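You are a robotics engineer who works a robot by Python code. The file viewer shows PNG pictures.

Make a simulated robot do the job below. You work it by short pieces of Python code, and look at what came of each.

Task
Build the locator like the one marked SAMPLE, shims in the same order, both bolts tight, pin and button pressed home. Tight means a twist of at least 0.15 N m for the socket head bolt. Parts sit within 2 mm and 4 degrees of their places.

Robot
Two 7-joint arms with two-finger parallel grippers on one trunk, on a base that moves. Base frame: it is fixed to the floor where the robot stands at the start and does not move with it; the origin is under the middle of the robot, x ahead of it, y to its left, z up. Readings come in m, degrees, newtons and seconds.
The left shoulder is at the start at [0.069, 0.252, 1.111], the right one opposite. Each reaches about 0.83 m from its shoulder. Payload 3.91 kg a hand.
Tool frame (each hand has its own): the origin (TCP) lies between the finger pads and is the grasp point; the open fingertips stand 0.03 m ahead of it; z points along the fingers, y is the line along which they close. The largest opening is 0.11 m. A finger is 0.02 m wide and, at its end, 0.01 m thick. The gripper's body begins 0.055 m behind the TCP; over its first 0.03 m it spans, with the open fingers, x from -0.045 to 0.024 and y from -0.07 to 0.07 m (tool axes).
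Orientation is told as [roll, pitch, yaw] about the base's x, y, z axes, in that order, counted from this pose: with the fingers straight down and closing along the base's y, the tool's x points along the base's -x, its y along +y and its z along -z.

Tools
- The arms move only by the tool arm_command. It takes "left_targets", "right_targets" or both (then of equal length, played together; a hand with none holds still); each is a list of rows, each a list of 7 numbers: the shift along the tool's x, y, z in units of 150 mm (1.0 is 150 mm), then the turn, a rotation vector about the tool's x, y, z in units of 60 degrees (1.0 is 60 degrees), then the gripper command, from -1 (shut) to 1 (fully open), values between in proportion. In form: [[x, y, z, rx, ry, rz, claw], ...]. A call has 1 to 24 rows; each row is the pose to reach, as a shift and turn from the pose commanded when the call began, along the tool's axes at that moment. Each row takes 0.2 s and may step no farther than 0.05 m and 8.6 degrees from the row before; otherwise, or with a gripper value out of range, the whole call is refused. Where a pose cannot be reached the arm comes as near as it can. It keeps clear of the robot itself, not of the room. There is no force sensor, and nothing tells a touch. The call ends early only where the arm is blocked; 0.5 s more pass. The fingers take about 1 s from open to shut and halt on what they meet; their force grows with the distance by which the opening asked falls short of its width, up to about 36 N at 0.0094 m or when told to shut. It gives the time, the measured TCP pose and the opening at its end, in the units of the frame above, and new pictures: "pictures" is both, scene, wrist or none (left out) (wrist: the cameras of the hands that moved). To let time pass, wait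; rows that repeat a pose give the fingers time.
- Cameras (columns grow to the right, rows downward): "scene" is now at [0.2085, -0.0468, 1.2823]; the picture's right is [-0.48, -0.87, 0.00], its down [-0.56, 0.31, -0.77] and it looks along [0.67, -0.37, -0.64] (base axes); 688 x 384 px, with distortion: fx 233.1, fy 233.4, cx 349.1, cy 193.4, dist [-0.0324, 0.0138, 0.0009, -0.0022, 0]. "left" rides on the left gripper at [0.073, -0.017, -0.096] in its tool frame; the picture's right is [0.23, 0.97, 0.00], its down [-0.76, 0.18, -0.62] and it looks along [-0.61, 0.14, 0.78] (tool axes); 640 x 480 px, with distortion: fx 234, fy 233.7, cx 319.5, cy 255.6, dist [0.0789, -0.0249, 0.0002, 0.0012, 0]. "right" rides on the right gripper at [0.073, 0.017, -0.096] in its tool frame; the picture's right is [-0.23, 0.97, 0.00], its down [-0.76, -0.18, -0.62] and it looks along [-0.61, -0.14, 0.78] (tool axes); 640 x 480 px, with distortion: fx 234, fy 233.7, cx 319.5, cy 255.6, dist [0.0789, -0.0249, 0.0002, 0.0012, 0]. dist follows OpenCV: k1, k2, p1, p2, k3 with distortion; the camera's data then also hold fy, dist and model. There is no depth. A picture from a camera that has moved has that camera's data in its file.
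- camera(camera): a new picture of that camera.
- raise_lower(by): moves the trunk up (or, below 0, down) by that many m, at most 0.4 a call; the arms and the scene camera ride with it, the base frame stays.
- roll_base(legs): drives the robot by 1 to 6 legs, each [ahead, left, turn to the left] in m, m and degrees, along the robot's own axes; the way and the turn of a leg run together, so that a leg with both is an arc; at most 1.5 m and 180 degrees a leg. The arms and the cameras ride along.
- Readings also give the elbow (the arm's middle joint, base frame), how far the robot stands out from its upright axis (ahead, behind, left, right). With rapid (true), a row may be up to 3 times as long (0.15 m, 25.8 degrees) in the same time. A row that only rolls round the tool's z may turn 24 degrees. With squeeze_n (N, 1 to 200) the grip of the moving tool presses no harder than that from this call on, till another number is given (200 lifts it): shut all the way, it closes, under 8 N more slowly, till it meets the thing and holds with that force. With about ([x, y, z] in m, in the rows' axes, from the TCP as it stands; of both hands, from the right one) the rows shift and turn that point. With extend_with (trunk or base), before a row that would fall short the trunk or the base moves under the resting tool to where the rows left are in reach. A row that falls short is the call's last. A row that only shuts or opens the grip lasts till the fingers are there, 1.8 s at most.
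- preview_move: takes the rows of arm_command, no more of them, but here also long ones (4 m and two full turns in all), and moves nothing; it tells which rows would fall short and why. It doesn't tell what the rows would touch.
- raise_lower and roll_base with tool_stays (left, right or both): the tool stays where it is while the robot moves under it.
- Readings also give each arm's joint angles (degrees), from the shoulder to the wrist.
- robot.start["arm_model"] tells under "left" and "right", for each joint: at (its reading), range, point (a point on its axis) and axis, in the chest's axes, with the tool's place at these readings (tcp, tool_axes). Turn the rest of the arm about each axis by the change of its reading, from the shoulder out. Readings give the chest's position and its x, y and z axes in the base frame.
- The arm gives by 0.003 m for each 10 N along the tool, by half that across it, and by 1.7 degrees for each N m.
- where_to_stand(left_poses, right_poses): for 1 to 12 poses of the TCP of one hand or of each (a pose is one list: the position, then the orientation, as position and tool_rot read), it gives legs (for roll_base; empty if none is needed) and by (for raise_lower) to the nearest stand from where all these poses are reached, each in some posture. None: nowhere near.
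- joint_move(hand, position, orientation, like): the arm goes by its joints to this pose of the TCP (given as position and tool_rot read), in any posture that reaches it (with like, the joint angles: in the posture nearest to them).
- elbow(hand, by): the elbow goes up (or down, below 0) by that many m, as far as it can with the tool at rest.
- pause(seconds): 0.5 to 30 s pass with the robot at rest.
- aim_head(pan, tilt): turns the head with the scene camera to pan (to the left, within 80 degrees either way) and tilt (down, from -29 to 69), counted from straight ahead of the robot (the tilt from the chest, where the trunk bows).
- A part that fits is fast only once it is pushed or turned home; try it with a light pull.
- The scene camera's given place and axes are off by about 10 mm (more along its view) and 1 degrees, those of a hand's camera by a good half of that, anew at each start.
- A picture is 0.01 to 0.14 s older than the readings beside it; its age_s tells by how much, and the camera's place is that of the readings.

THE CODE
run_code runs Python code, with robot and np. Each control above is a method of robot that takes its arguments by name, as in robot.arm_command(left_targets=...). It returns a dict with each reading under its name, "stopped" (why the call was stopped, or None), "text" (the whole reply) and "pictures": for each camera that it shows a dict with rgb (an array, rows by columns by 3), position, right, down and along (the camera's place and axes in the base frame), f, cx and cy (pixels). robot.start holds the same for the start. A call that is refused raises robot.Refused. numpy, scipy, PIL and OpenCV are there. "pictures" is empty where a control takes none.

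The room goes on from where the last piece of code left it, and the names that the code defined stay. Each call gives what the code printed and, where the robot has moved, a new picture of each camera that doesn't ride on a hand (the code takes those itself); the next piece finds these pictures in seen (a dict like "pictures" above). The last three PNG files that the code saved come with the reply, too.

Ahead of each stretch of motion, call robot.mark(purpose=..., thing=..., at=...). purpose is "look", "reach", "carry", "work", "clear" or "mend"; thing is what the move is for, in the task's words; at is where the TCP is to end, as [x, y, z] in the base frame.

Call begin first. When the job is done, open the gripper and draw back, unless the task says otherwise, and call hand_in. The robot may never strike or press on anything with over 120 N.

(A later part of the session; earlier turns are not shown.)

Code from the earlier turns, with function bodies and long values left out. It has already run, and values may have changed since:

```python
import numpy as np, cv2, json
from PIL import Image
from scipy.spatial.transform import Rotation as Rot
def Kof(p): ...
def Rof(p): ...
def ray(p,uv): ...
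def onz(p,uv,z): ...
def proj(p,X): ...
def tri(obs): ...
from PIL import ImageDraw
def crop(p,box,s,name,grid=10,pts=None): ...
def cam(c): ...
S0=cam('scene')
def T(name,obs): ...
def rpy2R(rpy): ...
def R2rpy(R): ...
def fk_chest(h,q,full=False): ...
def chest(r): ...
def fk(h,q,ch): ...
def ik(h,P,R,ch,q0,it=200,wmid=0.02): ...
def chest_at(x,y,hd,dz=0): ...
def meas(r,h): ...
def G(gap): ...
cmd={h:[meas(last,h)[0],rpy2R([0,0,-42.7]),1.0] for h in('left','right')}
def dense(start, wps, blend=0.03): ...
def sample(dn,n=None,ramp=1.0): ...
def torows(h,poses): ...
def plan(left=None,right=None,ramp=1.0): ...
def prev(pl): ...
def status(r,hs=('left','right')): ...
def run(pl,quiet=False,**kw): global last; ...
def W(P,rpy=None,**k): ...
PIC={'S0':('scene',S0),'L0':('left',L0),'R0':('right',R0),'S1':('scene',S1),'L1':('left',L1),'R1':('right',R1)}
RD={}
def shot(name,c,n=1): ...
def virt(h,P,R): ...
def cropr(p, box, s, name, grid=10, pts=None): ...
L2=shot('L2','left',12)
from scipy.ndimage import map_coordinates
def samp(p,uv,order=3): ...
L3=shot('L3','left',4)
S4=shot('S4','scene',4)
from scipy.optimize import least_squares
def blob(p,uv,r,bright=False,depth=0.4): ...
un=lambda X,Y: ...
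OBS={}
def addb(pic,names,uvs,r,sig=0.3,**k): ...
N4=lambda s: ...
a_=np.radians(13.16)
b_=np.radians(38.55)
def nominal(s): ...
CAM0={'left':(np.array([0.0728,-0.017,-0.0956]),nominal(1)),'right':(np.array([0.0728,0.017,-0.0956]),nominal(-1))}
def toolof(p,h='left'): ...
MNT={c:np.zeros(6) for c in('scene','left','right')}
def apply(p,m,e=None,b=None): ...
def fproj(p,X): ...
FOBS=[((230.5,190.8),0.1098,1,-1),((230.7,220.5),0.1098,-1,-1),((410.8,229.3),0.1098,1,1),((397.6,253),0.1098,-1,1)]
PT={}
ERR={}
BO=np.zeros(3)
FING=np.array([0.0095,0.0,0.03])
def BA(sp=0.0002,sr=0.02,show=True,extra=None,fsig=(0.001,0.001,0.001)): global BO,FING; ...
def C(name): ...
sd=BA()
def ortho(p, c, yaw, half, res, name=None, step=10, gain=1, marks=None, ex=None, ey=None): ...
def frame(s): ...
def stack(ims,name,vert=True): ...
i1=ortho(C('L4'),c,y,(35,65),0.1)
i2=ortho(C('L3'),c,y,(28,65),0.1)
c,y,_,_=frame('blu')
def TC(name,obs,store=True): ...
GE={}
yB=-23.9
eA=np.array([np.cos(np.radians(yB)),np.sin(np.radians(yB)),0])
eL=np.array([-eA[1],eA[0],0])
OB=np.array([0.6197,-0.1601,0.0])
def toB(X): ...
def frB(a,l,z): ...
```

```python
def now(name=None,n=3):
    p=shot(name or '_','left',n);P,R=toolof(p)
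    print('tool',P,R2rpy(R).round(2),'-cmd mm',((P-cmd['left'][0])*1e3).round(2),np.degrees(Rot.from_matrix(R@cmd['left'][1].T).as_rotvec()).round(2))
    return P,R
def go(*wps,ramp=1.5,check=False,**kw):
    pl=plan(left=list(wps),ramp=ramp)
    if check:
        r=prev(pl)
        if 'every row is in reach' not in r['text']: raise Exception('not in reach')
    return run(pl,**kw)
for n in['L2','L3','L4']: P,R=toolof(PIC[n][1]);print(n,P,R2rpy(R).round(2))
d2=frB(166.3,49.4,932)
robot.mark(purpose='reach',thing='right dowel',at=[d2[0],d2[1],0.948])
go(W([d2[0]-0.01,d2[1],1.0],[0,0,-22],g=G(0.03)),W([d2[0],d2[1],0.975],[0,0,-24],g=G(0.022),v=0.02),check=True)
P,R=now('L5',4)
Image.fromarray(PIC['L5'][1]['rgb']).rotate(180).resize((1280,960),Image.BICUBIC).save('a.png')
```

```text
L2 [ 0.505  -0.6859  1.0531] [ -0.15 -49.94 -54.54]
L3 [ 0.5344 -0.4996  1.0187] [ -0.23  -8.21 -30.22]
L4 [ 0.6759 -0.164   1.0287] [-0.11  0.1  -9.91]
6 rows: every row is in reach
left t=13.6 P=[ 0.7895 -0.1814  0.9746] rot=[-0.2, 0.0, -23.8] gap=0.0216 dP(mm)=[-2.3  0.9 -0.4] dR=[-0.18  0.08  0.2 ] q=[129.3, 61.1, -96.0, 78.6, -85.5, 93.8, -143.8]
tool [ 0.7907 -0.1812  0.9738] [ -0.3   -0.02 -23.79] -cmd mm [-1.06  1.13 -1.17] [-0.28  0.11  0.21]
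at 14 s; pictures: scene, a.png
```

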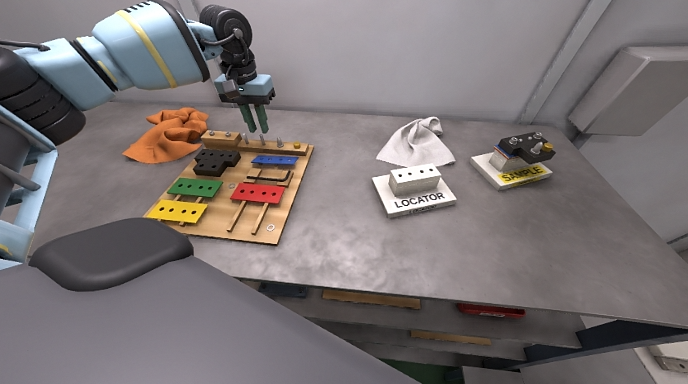

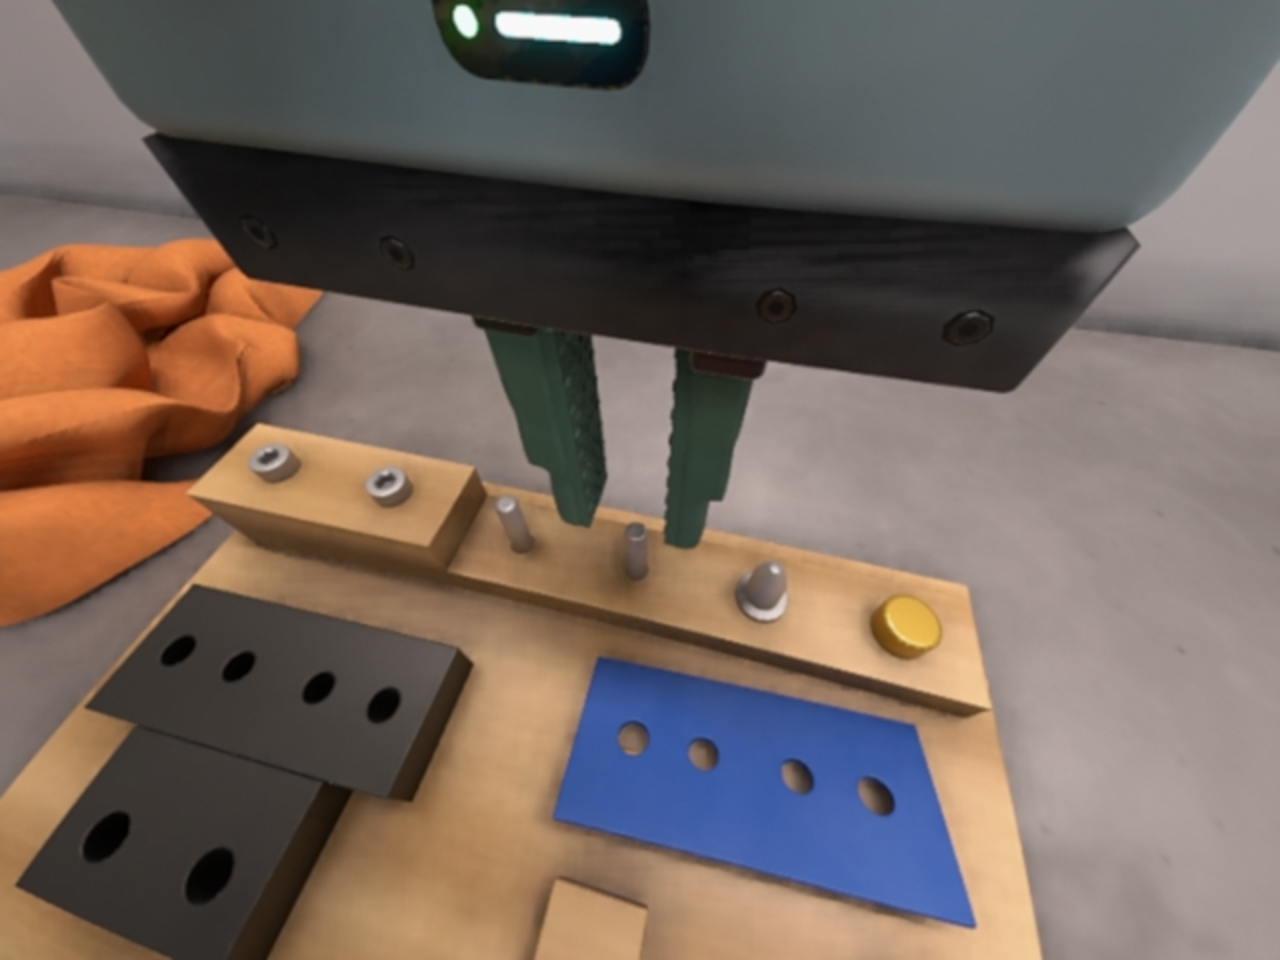

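```python
def circ(p,X,r,ex=(1,0,0),ey=(0,1,0),win=1.8,angs=None,it=3,fixr=False,chan=None):
    X=np.array(X,float);ex=np.array(ex,float);ey=np.array(ey,float)
    th=np.radians(np.arange(0,360,7.5) if angs is None else np.array(angs,float));U=np.stack([np.cos(th),np.sin(th)],1);im=p['rgb'].astype(float)
    for k in range(it):
        rr=np.arange(max(r-win,0.3),r+win+1e-6,0.05);Q=U[:,None,:]*rr[None,:,None]*1e-3
        uv=fproj(p,(X+Q[...,:1]*ex+Q[...,1:]*ey).reshape(-1,3)).reshape(len(th),len(rr),2)
        x0,y0=np.maximum(uv.reshape(-1,2).min(0).astype(int)-6,0);x1,y1=uv.reshape(-1,2).max(0).astype(int)+7
        I=np.stack([map_coordinates(im[y0:y1,x0:x1,c],[uv[...,1]-y0,uv[...,0]-x0],order=3,mode='nearest') for c in range(3)],-1)
        if chan is not None: g=np.maximum(np.gradient(I@np.array(chan,float),axis=1),0)
        else: g=np.linalg.norm(np.gradient(I,axis=1),axis=2)
        w=np.maximum(g-0.6*g.max(1,keepdims=True),0);e=(w*rr).sum(1)/(w.sum(1)+1e-9);ok=g.max(1)>0.25*np.median(g.max(1))
        s=least_squares(lambda v:(np.linalg.norm(U[ok]*e[ok,None]-v[:2],axis=1)-(r if fixr else v[2])),[0,0,r],loss='soft_l1',f_scale=0.1)
        X=X+(s.x[0]*ex+s.x[1]*ey)*1e-3;r=r if fixr else s.x[2];win=max(win*0.75,1.0)
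    return X,r,np.sqrt(np.mean(s.fun**2))
def addc(pic,n,r,X0=None,sig=0.15,**k):
    p=C(pic);X,r_,e=circ(p,PT[n] if X0 is None else X0,r,**k);OBS[(pic,n)]=(fproj(p,X)[0],sig)
    print(pic,n,'d',round(2*r_,2),'fit',round(e,2),'shift',((X-(PT[n] if X0 is None else X0))*1e3).round(2));return X
PT['blk1']=PT['blk2']+0.022*eL
for n,r_ in zip(N4('blk')+['tg1','tg2'],[4.5,4.3,4.3,4.5,5,5]): addc('L5',n,r_,win=2.5,chan=(1,1,1))
for n in('blk3','blk4'): addc('L4',n,4.4,chan=(1,1,1))
yb_=np.radians(-20.5);tb=np.radians(17);bx=np.array([np.cos(yb_)*np.cos(tb),np.sin(yb_)*np.cos(tb),-np.sin(tb)]);by=np.array([-np.sin(yb_),np.cos(yb_),0])
for pic in('L5','L4'):
    for n,r_ in zip(N4('blu'),[5,4.6,4.6,5]): addc(pic,n,r_,ex=bx,ey=by,chan=(-1,0,1))
for s,chn in(('red',(1,-.3,-.3)),('yel',(1,1,-1)),('grn',(-.5,1,0))):
    for n,r_ in zip(N4(s),[5,4.6,4.6,5]): addc('L4',n,r_,chan=chn)
for n in N4('loc'): addc('L3',n,4.3,chan=(1,1,1))
addc('L4','w2',8,chan=(0,0,-1));addc('L1','w2',8,chan=(0,0,-1),sig=0.3);addc('L1','w1',8,chan=(0,0,-1),sig=0.3);addc('L0','w1',8,chan=(0,0,-1),sig=0.3)
cropr(PIC['L5'][1],(240,160,400,260),8,'a.png')
cropr(PIC['L5'][1],(285,180,360,250),14,'b.png',grid=5)
cropr(PIC['L5'][1],(400,190,550,280),8,'c.png')
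```

```text
L5 blk1 d 8.84 fit 0.14 shift [-1.43 -0.2   0.  ]
L5 blk2 d 8.46 fit 0.12 shift [-1.38 -0.04  0.  ]
L5 blk3 d 8.63 fit 0.09 shift [-1.23  0.21  0.  ]
L5 blk4 d 9.17 fit 0.11 shift [-1.1   0.33  0.  ]
L5 tg1 d 10.33 fit 0.1 shift [-0.96 -0.14  0.  ]
L5 tg2 d 10.52 fit 0.09 shift [-0.91  0.22  0.  ]
L4 blk3 d 7.48 fit 0.1 shift [0.06 0.04 0.  ]
L4 blk4 d 8.13 fit 0.08 shift [0.23 0.13 0.  ]
L5 blu1 d 9.09 fit 0.09 shift [-1.41  0.92  0.5 ]
L5 blu2 d 8.46 fit 0.12 shift [-1.23  1.2   0.48]
L5 blu3 d 8.48 fit 0.11 shift [-1.38  1.66  0.57]
L5 blu4 d 9.06 fit 0.13 shift [-1.27  1.85  0.56]
L4 blu1 d 8.0 fit 0.03 shift [-0.34  0.01  0.1 ]
L4 blu2 d 7.45 fit 0.01 shift [-0.09  0.03  0.03]
L4 blu3 d 7.46 fit 0.04 shift [-0.27  0.03  0.08]
L4 blu4 d 8.08 fit 0.02 shift [-0.28  0.09  0.09]
L4 red1 d 9.31 fit 0.07 shift [-0.07  0.07  0.  ]
L4 red2 d 8.85 fit 0.07 shift [-0.06  0.15  0.  ]
L4 red3 d 8.97 fit 0.11 shift [-0.01  0.28  0.  ]
L4 red4 d 9.69 fit 0.05 shift [-0.03  0.14  0.  ]
L4 yel1 d 8.69 fit 0.1 shift [ 0.07 -0.01  0.  ]
L4 yel2 d 8.26 fit 0.07 shift [-0.02 -0.06  0.  ]
L4 yel3 d 8.54 fit 0.04 shift [0.04 0.05 0.  ]
L4 yel4 d 9.36 fit 0.09 shift [-0.02  0.01  0.  ]
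L4 grn1 d 9.0 fit 0.06 shift [0.14 0.01 0.  ]
L4 grn2 d 8.34 fit 0.09 shift [0.1 0.  0. ]
L4 grn3 d 8.41 fit 0.09 shift [0.08 0.13 0.  ]
L4 grn4 d 9.11 fit 0.06 shift [0.04 0.04 0.  ]
L3 loc1 d 8.3 fit 0.03 shift [0.09 0.03 0.  ]
L3 loc2 d 8.27 fit 0.08 shift [ 0.14 -0.05  0.  ]
L3 loc3 d 8.1 fit 0.05 shift [-0.02 -0.01  0.  ]
L3 loc4 d 8.0 fit 0.06 shift [-0.01 -0.    0.  ]
L4 w2 d 15.69 fit 0.08 shift [0.55 0.37 0.  ]
L1 w2 d 15.04 fit 0.48 shift [2.19 0.43 0.  ]
L1 w1 d 15.19 fit 0.16 shift [0.63 0.06 0.  ]
L0 w1 d 15.37 fit 0.13 shift [ 0.36 -0.08  0.  ]
at 14 s; pictures: a.png, b.png, c.png
```

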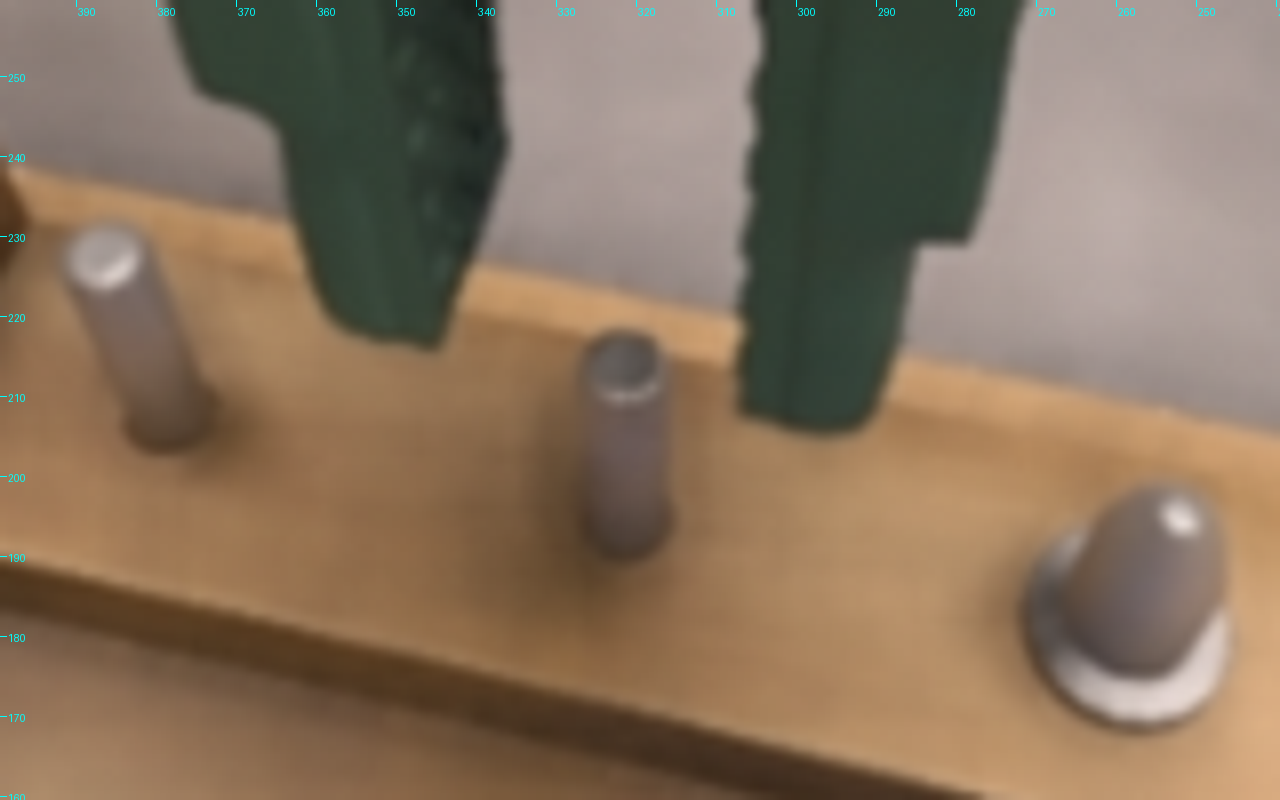

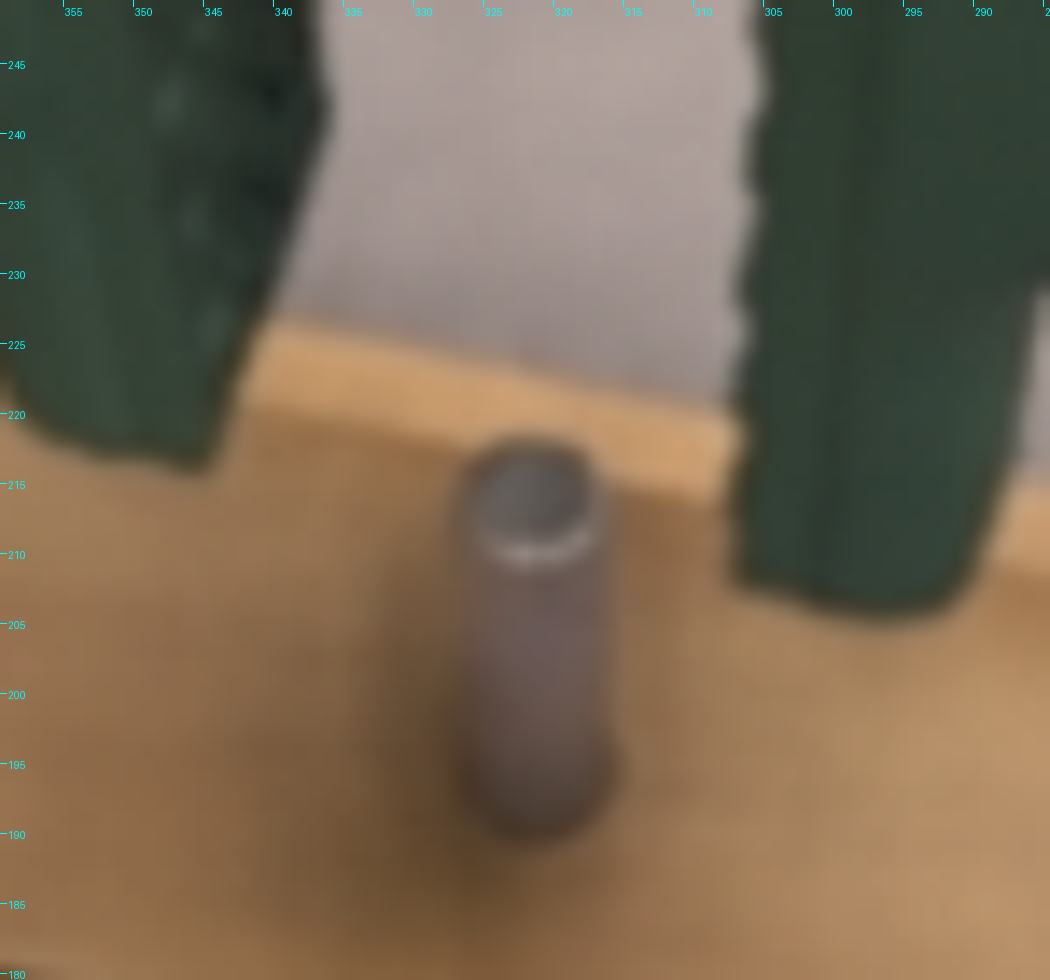

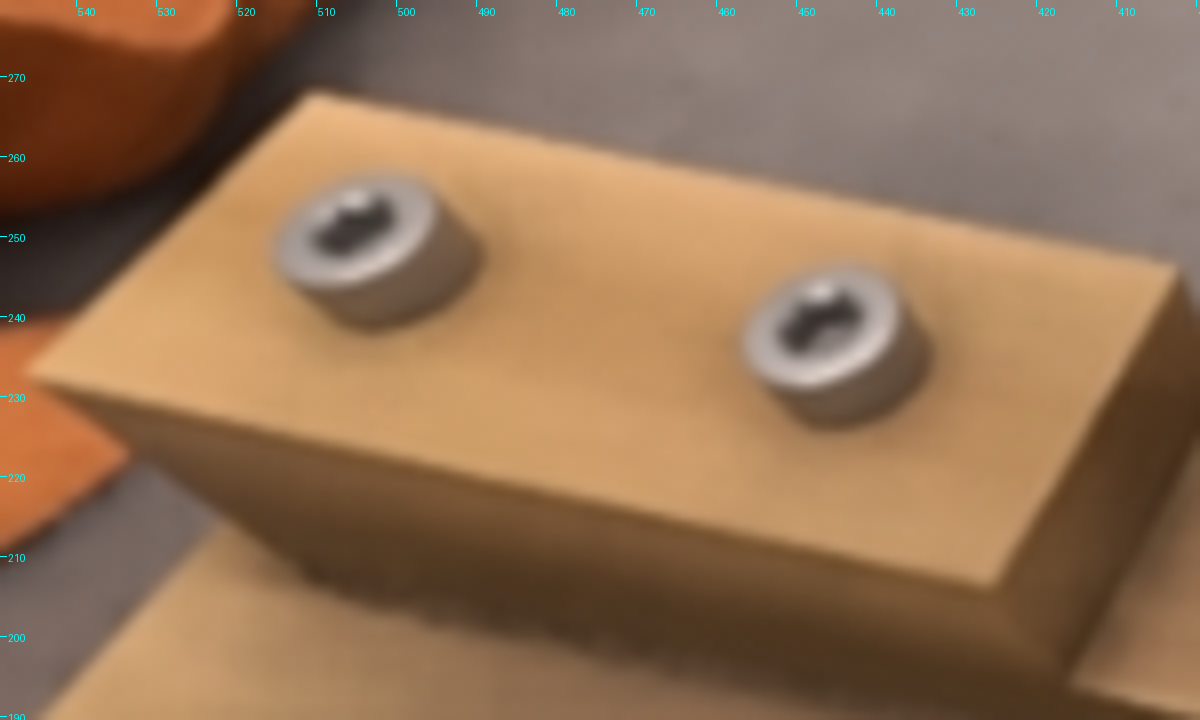

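```python
del OBS[('L1','w2')]
addb('L5',['d2top','d1top','bolt1','bolt2'],[(321.4,213.6),(386.3,227.5),(505,250.7),(446.8,238.7)],0,0.3)
addb('L4',['d2top','d1top'],[(298.2,280.6),(333,293.2)],0,0.35)
addb('L5',['hiFL','hiFR','hiBR','loFL'],[(546.3,232.9),(425,206.2),(402,246),(415.7,194)],0,0.4)
addb('L4',['hiFL','hiFR','hiBR','loFL'],[(415.5,307.7),(356,284.7),(341,300.7),(353.8,273.6)],0,0.4)
addb('L1',['hiFL','hiFR','hiBR','loFL'],[(621.5,243.7),(564.5,248),(555.3,262.3),(556.5,241.7)],0,0.6)
FOBS+=[((344.6,215.4),0.022,1,1),((335.7,241.5),0.022,-1,1),((307.3,207.6),0.022,1,-1)]
sd=BA()
for n in PT: print(n,PT[n],toB(PT[n]).round(1),(sd[n]*1e3).round(1))
```

```text
cost 48.74758036277754 n 432 189
scene [ -2.98   7.18 -12.81] [ 0.07 -0.58 -0.68] sd [1.28 1.48 1.28] [0.15 0.14 0.09]
left [-3.73 -1.21 -2.06] [-0.23  0.77 -0.13] sd [0.2  0.65 0.94] [0.07 0.05 0.05]
right [ 1.17  2.3  -0.15] [-0.33 -0.21 -0.14] sd [2.74 4.01 1.61] [0.41 0.26 0.12]
BO [ 0.0001  0.0012 -0.0012] FING [0.0097 0.0004 0.0297] [0.0002 0.0002 0.001 ]
L0 rms 0.31 max 1.26 (array([0.07, 0.05, 0.05]), array([ 0.  , -0.01,  0.  ]))
L1 rms 0.26 max 0.98 (array([ 0.02, -0.2 , -0.05]), array([-0.01, -0.  , -0.02]))
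L3 rms 0.18 max 0.35 (array([-0.03,  0.1 ,  0.04]), array([0.  , 0.  , 0.01]))
L4 rms 0.15 max 0.52 (array([-0.53,  0.39, -0.81]), array([0.01, 0.02, 0.01]))
L5 rms 0.06 max 0.13 (array([ 0.29, -0.37,  0.44]), array([-0.01, -0.01,  0.  ]))
R0 rms 0.25 max 0.88 (array([0., 0., 0.]), array([-0., -0., -0.]))
S0 rms 0.11 max 0.42 (array([-0.08, -0.04, -0.03]), array([-0.  ,  0.01, -0.  ]))
S1 rms 0.05 max 0.08 (array([ 0.01,  0.01, -0.  ]), array([ 0., -0.,  0.]))
S4 rms 0.09 max 0.35 (array([0.06, 0.05, 0.03]), array([ 0.  , -0.01,  0.  ]))
fing rms 0.28 max 0.48 
red1 [ 0.6331 -0.1267  0.8981] [ -1.3  35.9 898.1] [0.5 0.3 1.3]
red2 [ 0.6242 -0.1468  0.8982] [ -1.2  14.  898.2] [0.5 0.3 1.3]
red3 [ 0.613  -0.1723  0.8978] [ -1.2 -13.9 897.8] [0.5 0.3 1.3]
red4 [ 0.6041 -0.1926  0.8978] [ -1.1 -36.  897.8] [0.5 0.3 1.2]
grn1 [0.691  0.0084 0.8994] [ -3.  182.9 899.4] [0.6 0.6 1.4]
grn2 [ 0.6822 -0.0116  0.8993] [ -3.  161.1 899.3] [0.6 0.5 1.4]
grn3 [ 0.6708 -0.0373  0.8994] [ -3.  133.  899.4] [0.6 0.5 1.3]
grn4 [ 0.662  -0.0574  0.8992] [ -3.  111.1 899.2] [0.6 0.4 1.3]
yel1 [0.63   0.0351 0.8971] [-69.6 182.6 897.1] [0.5 0.6 1.4]
yel2 [0.621  0.0149 0.8972] [-69.7 160.5 897.2] [0.5 0.5 1.3]
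yel3 [ 0.6097 -0.0105  0.897 ] [-69.7 132.7 897. ] [0.5 0.5 1.3]
yel4 [ 0.6008 -0.0308  0.8971] [-69.6 110.5 897.1] [0.5 0.4 1.3]
blk1 [ 0.7886 -0.0324  0.9063] [102.7 185.2 906.3] [0.6 0.6 1.4]
blk2 [ 0.7796 -0.0528  0.9066] [102.7 162.9 906.6] [0.6 0.5 1.3]
blk3 [ 0.7682 -0.0784  0.9065] [102.7 134.9 906.5] [0.6 0.4 1.3]
blk4 [ 0.7594 -0.0985  0.9065] [102.8 112.9 906.5] [0.6 0.4 1.3]
tg1 [ 0.7411 -0.0335  0.9065] [ 59.7 164.9 906.5] [0.5 0.5 1.3]
tg2 [ 0.7281 -0.0628  0.9065] [ 59.7 132.9 906.5] [0.5 0.4 1.3]
loc1 [ 0.5431 -0.4582  0.9366] [  50.7 -303.6  936.6] [0.8 0.3 1.5]
loc2 [ 0.5422 -0.4803  0.9364] [  58.9 -324.1  936.4] [0.9 0.3 1.7]
loc3 [ 0.5408 -0.5082  0.9365] [  68.9 -350.2  936.5] [1.1 0.5 2. ]
loc4 [ 0.5397 -0.5302  0.9368] [  76.8 -370.8  936.8] [1.2 0.8 2.3]
blu1 [ 0.7378 -0.1719  0.8965] [112.8  37.1 896.5] [0.5 0.3 1.2]
blu2 [ 0.7301 -0.1924  0.8967] [114.   15.2 896.7] [0.5 0.3 1.2]
blu3 [ 0.7203 -0.2186  0.8963] [115.7 -12.7 896.3] [0.5 0.3 1.2]
blu4 [ 0.7126 -0.2392  0.8962] [117.  -34.7 896.2] [0.5 0.3 1.2]
w2 [ 0.67   -0.099   0.8866] [ 21.2  76.2 886.6] [0.7 0.5 1.7]
bolt1 [ 0.8455 -0.0553  0.9301] [164.  187.3 930.1] [1.4 1.1 1.8]
bolt2 [ 0.8272 -0.0972  0.9297] [164.3 141.6 929.7] [1.3 0.8 1.8]
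w1 [ 0.5261 -0.1779  0.8868] [-78.4 -54.2 886.8] [0.6 0.4 1.3]
d1top [ 0.8075 -0.14    0.9332] [163.5  94.4 933.2] [1.1 0.5 1.7]
d2top [ 0.7891 -0.1818  0.933 ] [163.6  48.7 933. ] [0.8 0.4 1.5]
pintop [ 0.7706 -0.2238  0.9283] [163.8   2.9 928.3] [1.6 0.6 1.9]
hiFL [ 0.8398 -0.0265  0.923 ] [147.1 211.4 923. ] [1.5 1.4 1.9]
hiFR [ 0.8024 -0.1118  0.9221] [147.5 118.2 922.1] [1.2 0.8 2.1]
hiBR [ 0.8339 -0.1258  0.9225] [181.9 118.2 922.5] [1.7 0.7 2.1]
loFL [ 0.8019 -0.1121  0.9031] [147.1 117.7 903.1] [1.1 0.7 2. ]
at 14 s; pictures: none, as the robot has not moved
```

```python
def extra(X):
    o=[]
    for s in('red','yel','grn','blk','loc'):
        H=np.array([X[s+str(i)] for i in(1,2,3,4)]);u=np.array([36,14,-14,-36.])*1e-3;c=H.mean(0);d=u@(H-c);d[2]=0;d/=np.linalg.norm(d)
        o.append((H-c-u[:,None]*d).ravel()/0.00005)
    z=lambda n:X[n][2]
    o.append(np.array([z('tg1')-z('blk2'),z('tg2')-z('blk3'),z('d1top')-z('d2top'),z('bolt1')-z('bolt2'),z('w1')-z('w2'),z('hiFL')-z('hiFR'),z('hiBR')-z('hiFR')])/0.0001)
    return np.concatenate(o)
sd=BA(sp=0.0005,sr=0.05,extra=extra)
for n in ['d1top','d2top','bolt1','bolt2','w1','w2','loFL','hiFR']: print(n,PT[n],toB(PT[n]).round(1),(sd[n]*1e3).round(1))
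for s in('red','yel','grn','blu','blk','loc'): print(s,frame(s))
def TV(): return apply(virt('left',[0,0,0],np.eye(3)),MNT['left'])
def tool(p):
    v=TV();R=Rof(p)@Rof(v).T;return p['position']-R@v['position'],R
P,R=tool(C('L5'));print(P,R2rpy(R),'cmd',cmd['left'][0]);print('dowel top in tool',R.T@(PT['d2top']-P))
```

```text
cost 37.50558195485945 n 499 189
scene [ -3.06   7.19 -13.13] [ 0.07 -0.56 -0.65] sd [1.31 1.66 1.21] [0.17 0.13 0.09]
left [-3.7  -1.24 -2.53] [-0.19  0.76 -0.11] sd [0.24 0.67 1.02] [0.1  0.08 0.08]
right [ 1.28  2.18 -0.58] [-0.32 -0.23 -0.11] sd [2.77 3.99 1.63] [0.41 0.26 0.14]
BO [ 0.0003  0.0012 -0.0012] FING [0.0098 0.0005 0.03  ] [0.0002 0.0002 0.001 ]
L0 rms 0.32 max 1.39 (array([0.19, 0.12, 0.14]), array([ 0.  , -0.02,  0.  ]))
L1 rms 0.25 max 0.83 (array([ 0.  , -0.2 , -0.11]), array([-0.02, -0.01, -0.04]))
L3 rms 0.09 max 0.17 (array([-0.06,  0.17,  0.1 ]), array([0.  , 0.  , 0.03]))
L4 rms 0.15 max 0.4 (array([-0.38,  0.29, -0.8 ]), array([0.03, 0.04, 0.01]))
L5 rms 0.06 max 0.13 (array([ 0.26, -0.53,  0.49]), array([-0.03,  0.  ,  0.01]))
R0 rms 0.26 max 0.94 (array([0.02, 0.01, 0.02]), array([-0., -0., -0.]))
S0 rms 0.11 max 0.47 (array([-0.2 , -0.1 ,  0.02]), array([-0.01,  0.01, -0.01]))
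S1 rms 0.06 max 0.1 (array([ 0.02,  0.06, -0.01]), array([ 0., -0.,  0.]))
S4 rms 0.09 max 0.33 (array([ 0.12,  0.09, -0.02]), array([ 0.01, -0.01,  0.01]))
fing rms 0.21 max 0.33 
d1top [ 0.8071 -0.1401  0.9334] [163.2  94.2 933.4] [0.9 0.5 1.5]
d2top [ 0.7886 -0.1819  0.9334] [163.2  48.4 933.4] [0.8 0.5 1.5]
bolt1 [ 0.8452 -0.0554  0.9303] [163.7 187.1 930.3] [1.2 0.9 1.6]
bolt2 [ 0.8265 -0.0975  0.9303] [163.7 141.  930.3] [1.1 0.7 1.6]
w1 [ 0.5258 -0.1779  0.8873] [-78.7 -54.3 887.3] [0.6 0.5 1.3]
w2 [ 0.6695 -0.0992  0.8873] [ 20.9  75.9 887.3] [0.7 0.5 1.3]
loFL [ 0.8014 -0.1123  0.9035] [146.8 117.4 903.5] [1.2 0.8 2. ]
hiFR [ 0.8017 -0.1121  0.9229] [146.9 117.6 922.9] [0.9 0.6 1.6]
red (array([ 0.6182, -0.1596,  0.8984]), np.float64(-23.79880131522347), np.float64(0.9998726740171988), np.float64(0.001379550066071999))
yel (array([0.6151, 0.002 , 0.8976]), np.float64(-23.922954850042373), np.float64(0.9999236236174535), np.float64(-0.0034910421639636866))
grn (array([ 0.6762, -0.0246,  0.8998]), np.float64(-23.91039923277009), np.float64(0.9999972632336199), np.float64(0.001227585249378053))
blu (array([ 0.7247, -0.2056,  0.8969]), np.float64(-20.605205025468152), np.float64(0.9980265789488352), np.float64(0.22632872140529411))
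blk (array([ 0.7735, -0.0658,  0.907 ]), np.float64(-23.845977206160313), np.float64(1.0002531615922716), np.float64(0.011937697504848705))
loc (array([ 0.5409, -0.494 ,  0.9371]), np.float64(-2.6403961205994193), np.float64(1.000019349739564), np.float64(-0.0005623249270645497))
[ 0.791  -0.1817  0.9743] [ -0.3273  -0.0241 -23.7774] cmd [ 0.7918 -0.1823  0.975 ]
dowel top in tool [ 0.0021 -0.0009  0.0409]
at 14 s; pictures: none, as the robot has not moved
```

```python
ACT=[P,R]
def setoff(P,R):
    global OFF
    OFF=[cmd['left'][0]-P,cmd['left'][1]@R.T]
    print('offset cmd-actual mm',(OFF[0]*1e3).round(2),np.degrees(Rot.from_matrix(OFF[1]).as_rotvec()).round(2))
def A(P,rpy=None,R=None,**k):
    # waypoint given as the wanted actual pose
    d=dict(P=np.array(P,float)+OFF[0],**k)
    if rpy is not None: R=rpy2R(rpy)
    if R is not None: d['R']=OFF[1]@R
    return d
setoff(P,R)
FE={}   # known round features: name -> (radius, colour step from inside to outside, plane axes)
for n,r_ in zip(N4('blk')+['tg1','tg2'],[4.5,4.3,4.3,4.5,5.2,5.2]): FE[n]=(r_,(1,1,1),None)
for s,chn in(('red',(1,-.3,-.3)),('yel',(1,1,-1)),('grn',(-.5,1,0))):
    for n,r_ in zip(N4(s),[4.7,4.4,4.4,4.7]): FE[n]=(r_,chn,None)
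for n,r_ in zip(N4('blu'),[4.6,4.3,4.3,4.6]): FE[n]=(r_,(-1,0,1),(bx,by))
for n in N4('loc'): FE[n]=(4.2,(1,1,1),None)
def locate(name,names,sr=0.05,sp=0.0007,show=True):
    # refine the camera pose of a picture on known holes
    c,p0=PIC[name];ERR[name]=np.zeros(6);p=C(name);ob=[]
    for n in names:
        r_,chn,ax=FE[n];uv=fproj(p,PT[n])[0]
        if not(14<uv[0]<626 and 14<uv[1]<466): continue
        X,rr_,e=circ(p,PT[n],r_,chan=chn,win=2.2,**({} if ax is None else dict(ex=ax[0],ey=ax[1])))
        if e<0.2 and abs(rr_-r_)<0.6: ob.append((n,fproj(p,X)[0]));OBS[(name,n)]=(ob[-1][1],0.15)
        elif show: print('skip',n,round(e,2),round(rr_,2))
    X=np.array([PT[n] for n,_ in ob]);U=np.array([u for _,u in ob])
    f=lambda e:np.r_[((fproj(apply(p0,MNT[c],e),X)-U)/0.15).ravel(),e[:3]/sp,e[3:]/np.radians(sr)]
    s=least_squares(f,np.zeros(6),x_scale=1e-3,loss='soft_l1');ERR[name]=s.x
    P,R=tool(C(name))
    if show: print(name,len(ob),'holes, rms px',np.sqrt(np.mean((s.fun[:-6]*.15)**2)).round(2),'corr mm',(s.x[:3]*1e3).round(2),np.degrees(s.x[3:]).round(2),'tool',P,R2rpy(R).round(2))
    return P,R
tgt=PT['d2top']+np.array([0,0,0.016])
go(A(tgt+[0,0,0.016],[0,0,-24],v=0.01,b=0.004),A(tgt,[0,0,-24],v=0.008))
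now('L6');P,R=locate('L6',N4('blk')+N4('blu'));print('dowel top in tool',R.T@(PT['d2top']-P));setoff(P,R)
cropr(PIC['L6'][1],(270,180,380,280),10,'a.png',pts=fproj(C('L6'),[PT['d2top'],PT['d2top']-[0,0,0.03]]))
```

```text
offset cmd-actual mm [ 0.8  -0.57  0.67] [ 0.31 -0.11 -0.22]
left t=14.8 P=[ 0.7885 -0.182   0.9493] rot=[0.4, 0.1, -24.3] gap=0.0216 dP(mm)=[-0.9  0.5 -0.8] dR=[ 0.1   0.04 -0.08] q=[126.8, 61.5, -96.5, 79.8, -86.6, 91.2, -143.6]
tool [ 0.7888 -0.1814  0.9494] [  0.18   0.05 -24.32] -cmd mm [-0.57  1.13 -0.71] [-0.13  0.08 -0.1 ]
L6 8 holes, rms px 0.04 corr mm [ 0.17 -0.4   0.09] [ 0.   -0.01  0.07] tool [ 0.789  -0.1817  0.9495] [  0.18   0.04 -24.25]
dowel top in tool [ 0.0003 -0.0004  0.0161]
offset cmd-actual mm [ 0.38 -0.82  0.61] [ 0.13 -0.08  0.03]
at 15 s; pictures: scene, a.png
```

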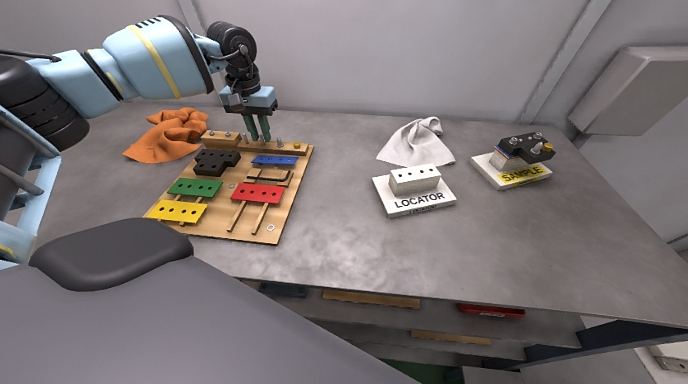

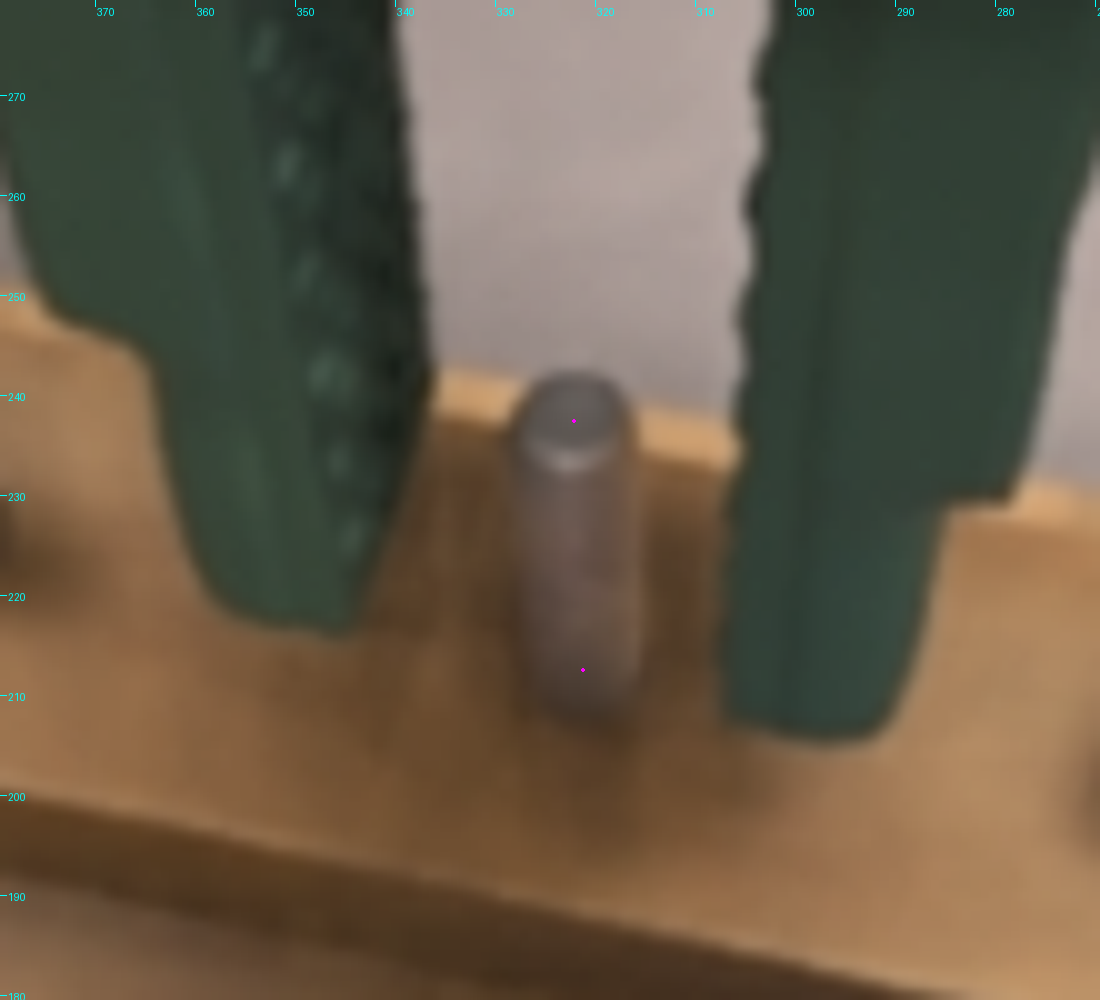

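```python
def grip(g,n=1,**kw):
    c=cmd['left'];return run({'left':[(c[0].copy(),c[1].copy(),g)]*n},**kw)
def gogrip(g,*wps,hold=1,ramp=1.5,check=False,**kw):
    # change the grip, then go on, in one call
    c=cmd['left'];old=c[2];pre=[(c[0].copy(),c[1].copy(),g)]*hold;c[2]=g
    pl=plan(left=list(wps),ramp=ramp);c[2]=old;pl['left']=pre+pl['left']
    if check:
        r=prev(pl)
        if 'every row is in reach' not in r['text']: raise Exception('not in reach')
    return run(pl,**kw)
grip(-1)
now('L7');P,R=locate('L7',N4('blk')+N4('blu'))
cropr(PIC['L7'][1],(285,180,360,260),12,'a.png',grid=5,pts=fproj(C('L7'),[PT['d2top'],PT['d2top']-[0,0,0.03]]))
print('dowel top in tool',R.T@(PT['d2top']-P))
```

```text
left t=15.4 P=[ 0.7886 -0.1819  0.9492] rot=[0.3, 0.1, -24.2] gap=0.0063 dP(mm)=[-0.8  0.6 -0.9] dR=[0.01 0.08 0.02] q=[126.8, 61.5, -96.5, 79.8, -86.6, 91.2, -143.6]
tool [ 0.7888 -0.1812  0.9494] [  0.17   0.04 -24.31] -cmd mm [-0.57  1.33 -0.71] [-0.14  0.08 -0.09]
L7 8 holes, rms px 0.05 corr mm [ 0.24 -0.45  0.05] [-0.01 -0.01  0.06] tool [ 0.7891 -0.1816  0.9495] [  0.17   0.03 -24.25]
dowel top in tool [ 0.0003 -0.0006  0.016 ]
at 15 s; pictures: scene, a.png
```

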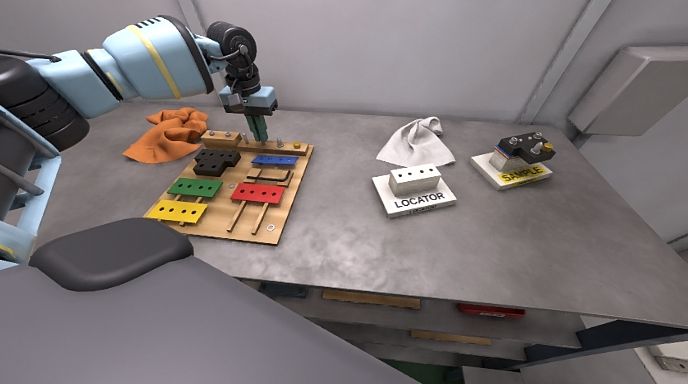

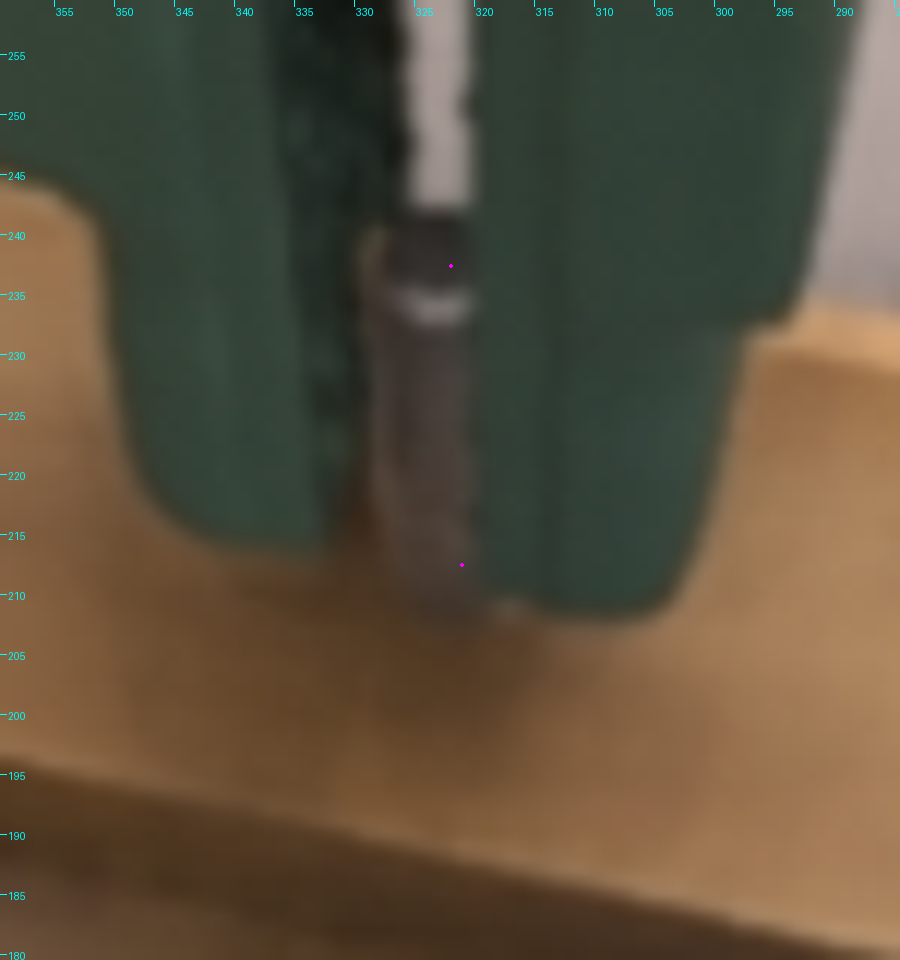

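```python
h3=PT['loc3'].copy()
robot.mark(purpose='carry',thing='right dowel into the locator',at=[h3[0],h3[1],0.983])
c=cmd['left'][0]
go(W(c+[0,0,0.022],v=0.012,b=0.002),W(c+[0,0,0.075],v=0.03,b=0.035),W([h3[0]+0.005,h3[1]+0.005,1.045],[0,0,-4],b=0.03),W([h3[0],h3[1],1.011],[0,0,-2.6],v=0.015),check=True)
now('L8',4);P,R=locate('L8',['loc1','loc2','loc4'])
cropr(PIC['L8'][1],(260,140,420,250),8,'a.png',pts=fproj(C('L8'),[PT['loc3']]+[P+R@np.array([0.0003,0,z]) for z in(0.016,0.056,0.061)]))
```

```text
17 rows: every row is in reach
left t=19.3 P=[ 0.5401 -0.5078  1.0103] rot=[-0.3, 0.1, -2.7] gap=0.0063 dP(mm)=[-0.1  0.1 -0.7] dR=[-0.3   0.11 -0.1 ] q=[131.0, 12.3, -93.1, 68.1, -79.0, 93.6, -84.3]
tool [ 0.5396 -0.5089  1.0111] [-0.22  0.15 -2.74] -cmd mm [-0.66 -0.92  0.15] [-0.21  0.16 -0.14]
L8 3 holes, rms px 0.07 corr mm [ 0.5   0.61 -1.06] [ 0.01 -0.   -0.01] tool [ 0.5401 -0.5083  1.0101] [-0.21  0.15 -2.75]
at 19 s; pictures: scene, a.png
```

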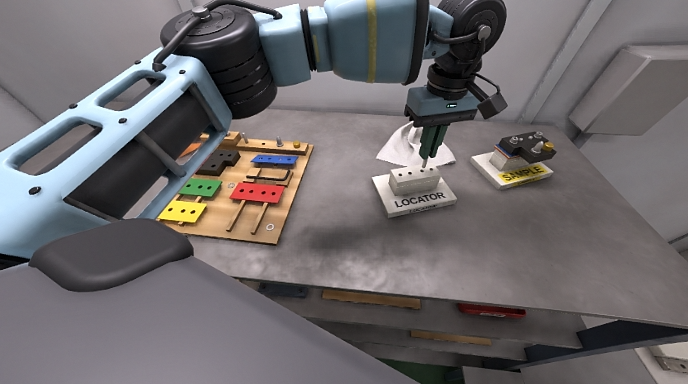

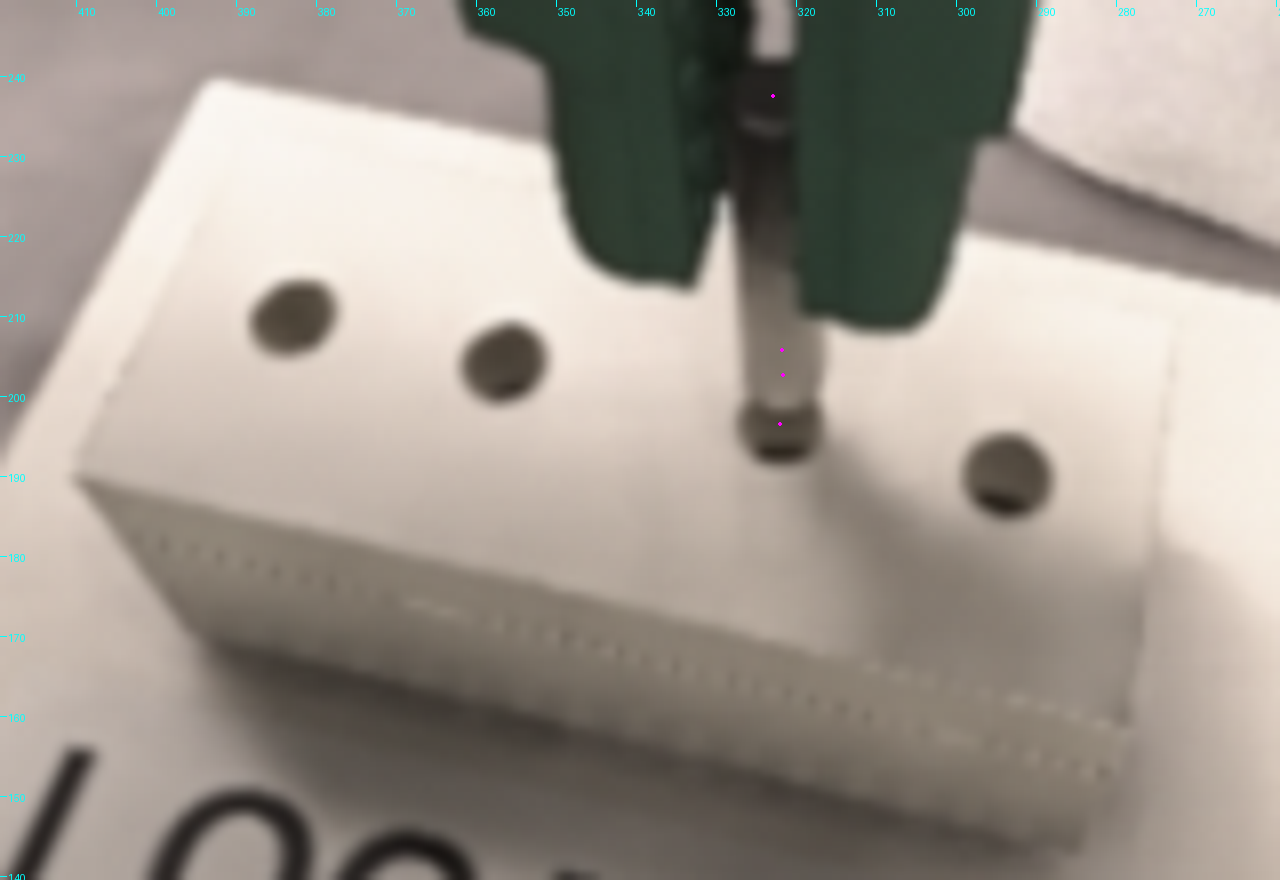

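```python
def fuse(name):
    # average the camera's own pose data with the TCP reading
    c,p=PIC[name]
    if c!='left' or 'fused' in p: return
    r=RD[name];P1,R1=meas(r,'left');P2,R2=toolof(p)
    R=R2@Rot.from_rotvec(0.35*Rot.from_matrix(R2.T@R1).as_rotvec()).as_matrix();P=(P1+P2)/2
    v=virt('left',P,R);p.update({k:v[k] for k in('position','right','down','along')});p['fused']=True
    print(name,'tcp-cam mm',(R2.T@(P1-P2)*1e3).round(2),np.degrees(Rot.from_matrix(R2.T@R1).as_rotvec()).round(2))
for n in ['L2','L3','L4','L5','L6','L7','L8']: fuse(n)
def now(name,n=3):
    p=shot(name,'left',n);fuse(name)
cropr(L3,(0,140,190,300),7,'a.png')
cropr(L2,(200,20,440,190),5.5,'b.png')
cropr(PIC['L8'][1],(305,185,340,225),24,'c.png',grid=2)
```

```text
L2 tcp-cam mm [-0.22  0.06 -1.2 ] [ 0.02  0.04 -0.03]
L3 tcp-cam mm [ 0.21  0.27 -0.73] [-0.05  0.01 -0.12]
L4 tcp-cam mm [ 0.85 -0.61  0.44] [-0.11 -0.1  -0.01]
L5 tcp-cam mm [ 1.   -0.69 -0.76] [-0.1   0.02  0.01]
L6 tcp-cam mm [ 0.01 -0.67  0.09] [-0.22  0.05 -0.02]
L7 tcp-cam mm [-0.11 -0.73  0.2 ] [-0.13  0.06 -0.11]
L8 tcp-cam mm [-0.49  1.09  0.84] [ 0.08 -0.05 -0.04]
at 19 s; pictures: a.png, b.png, c.png
```

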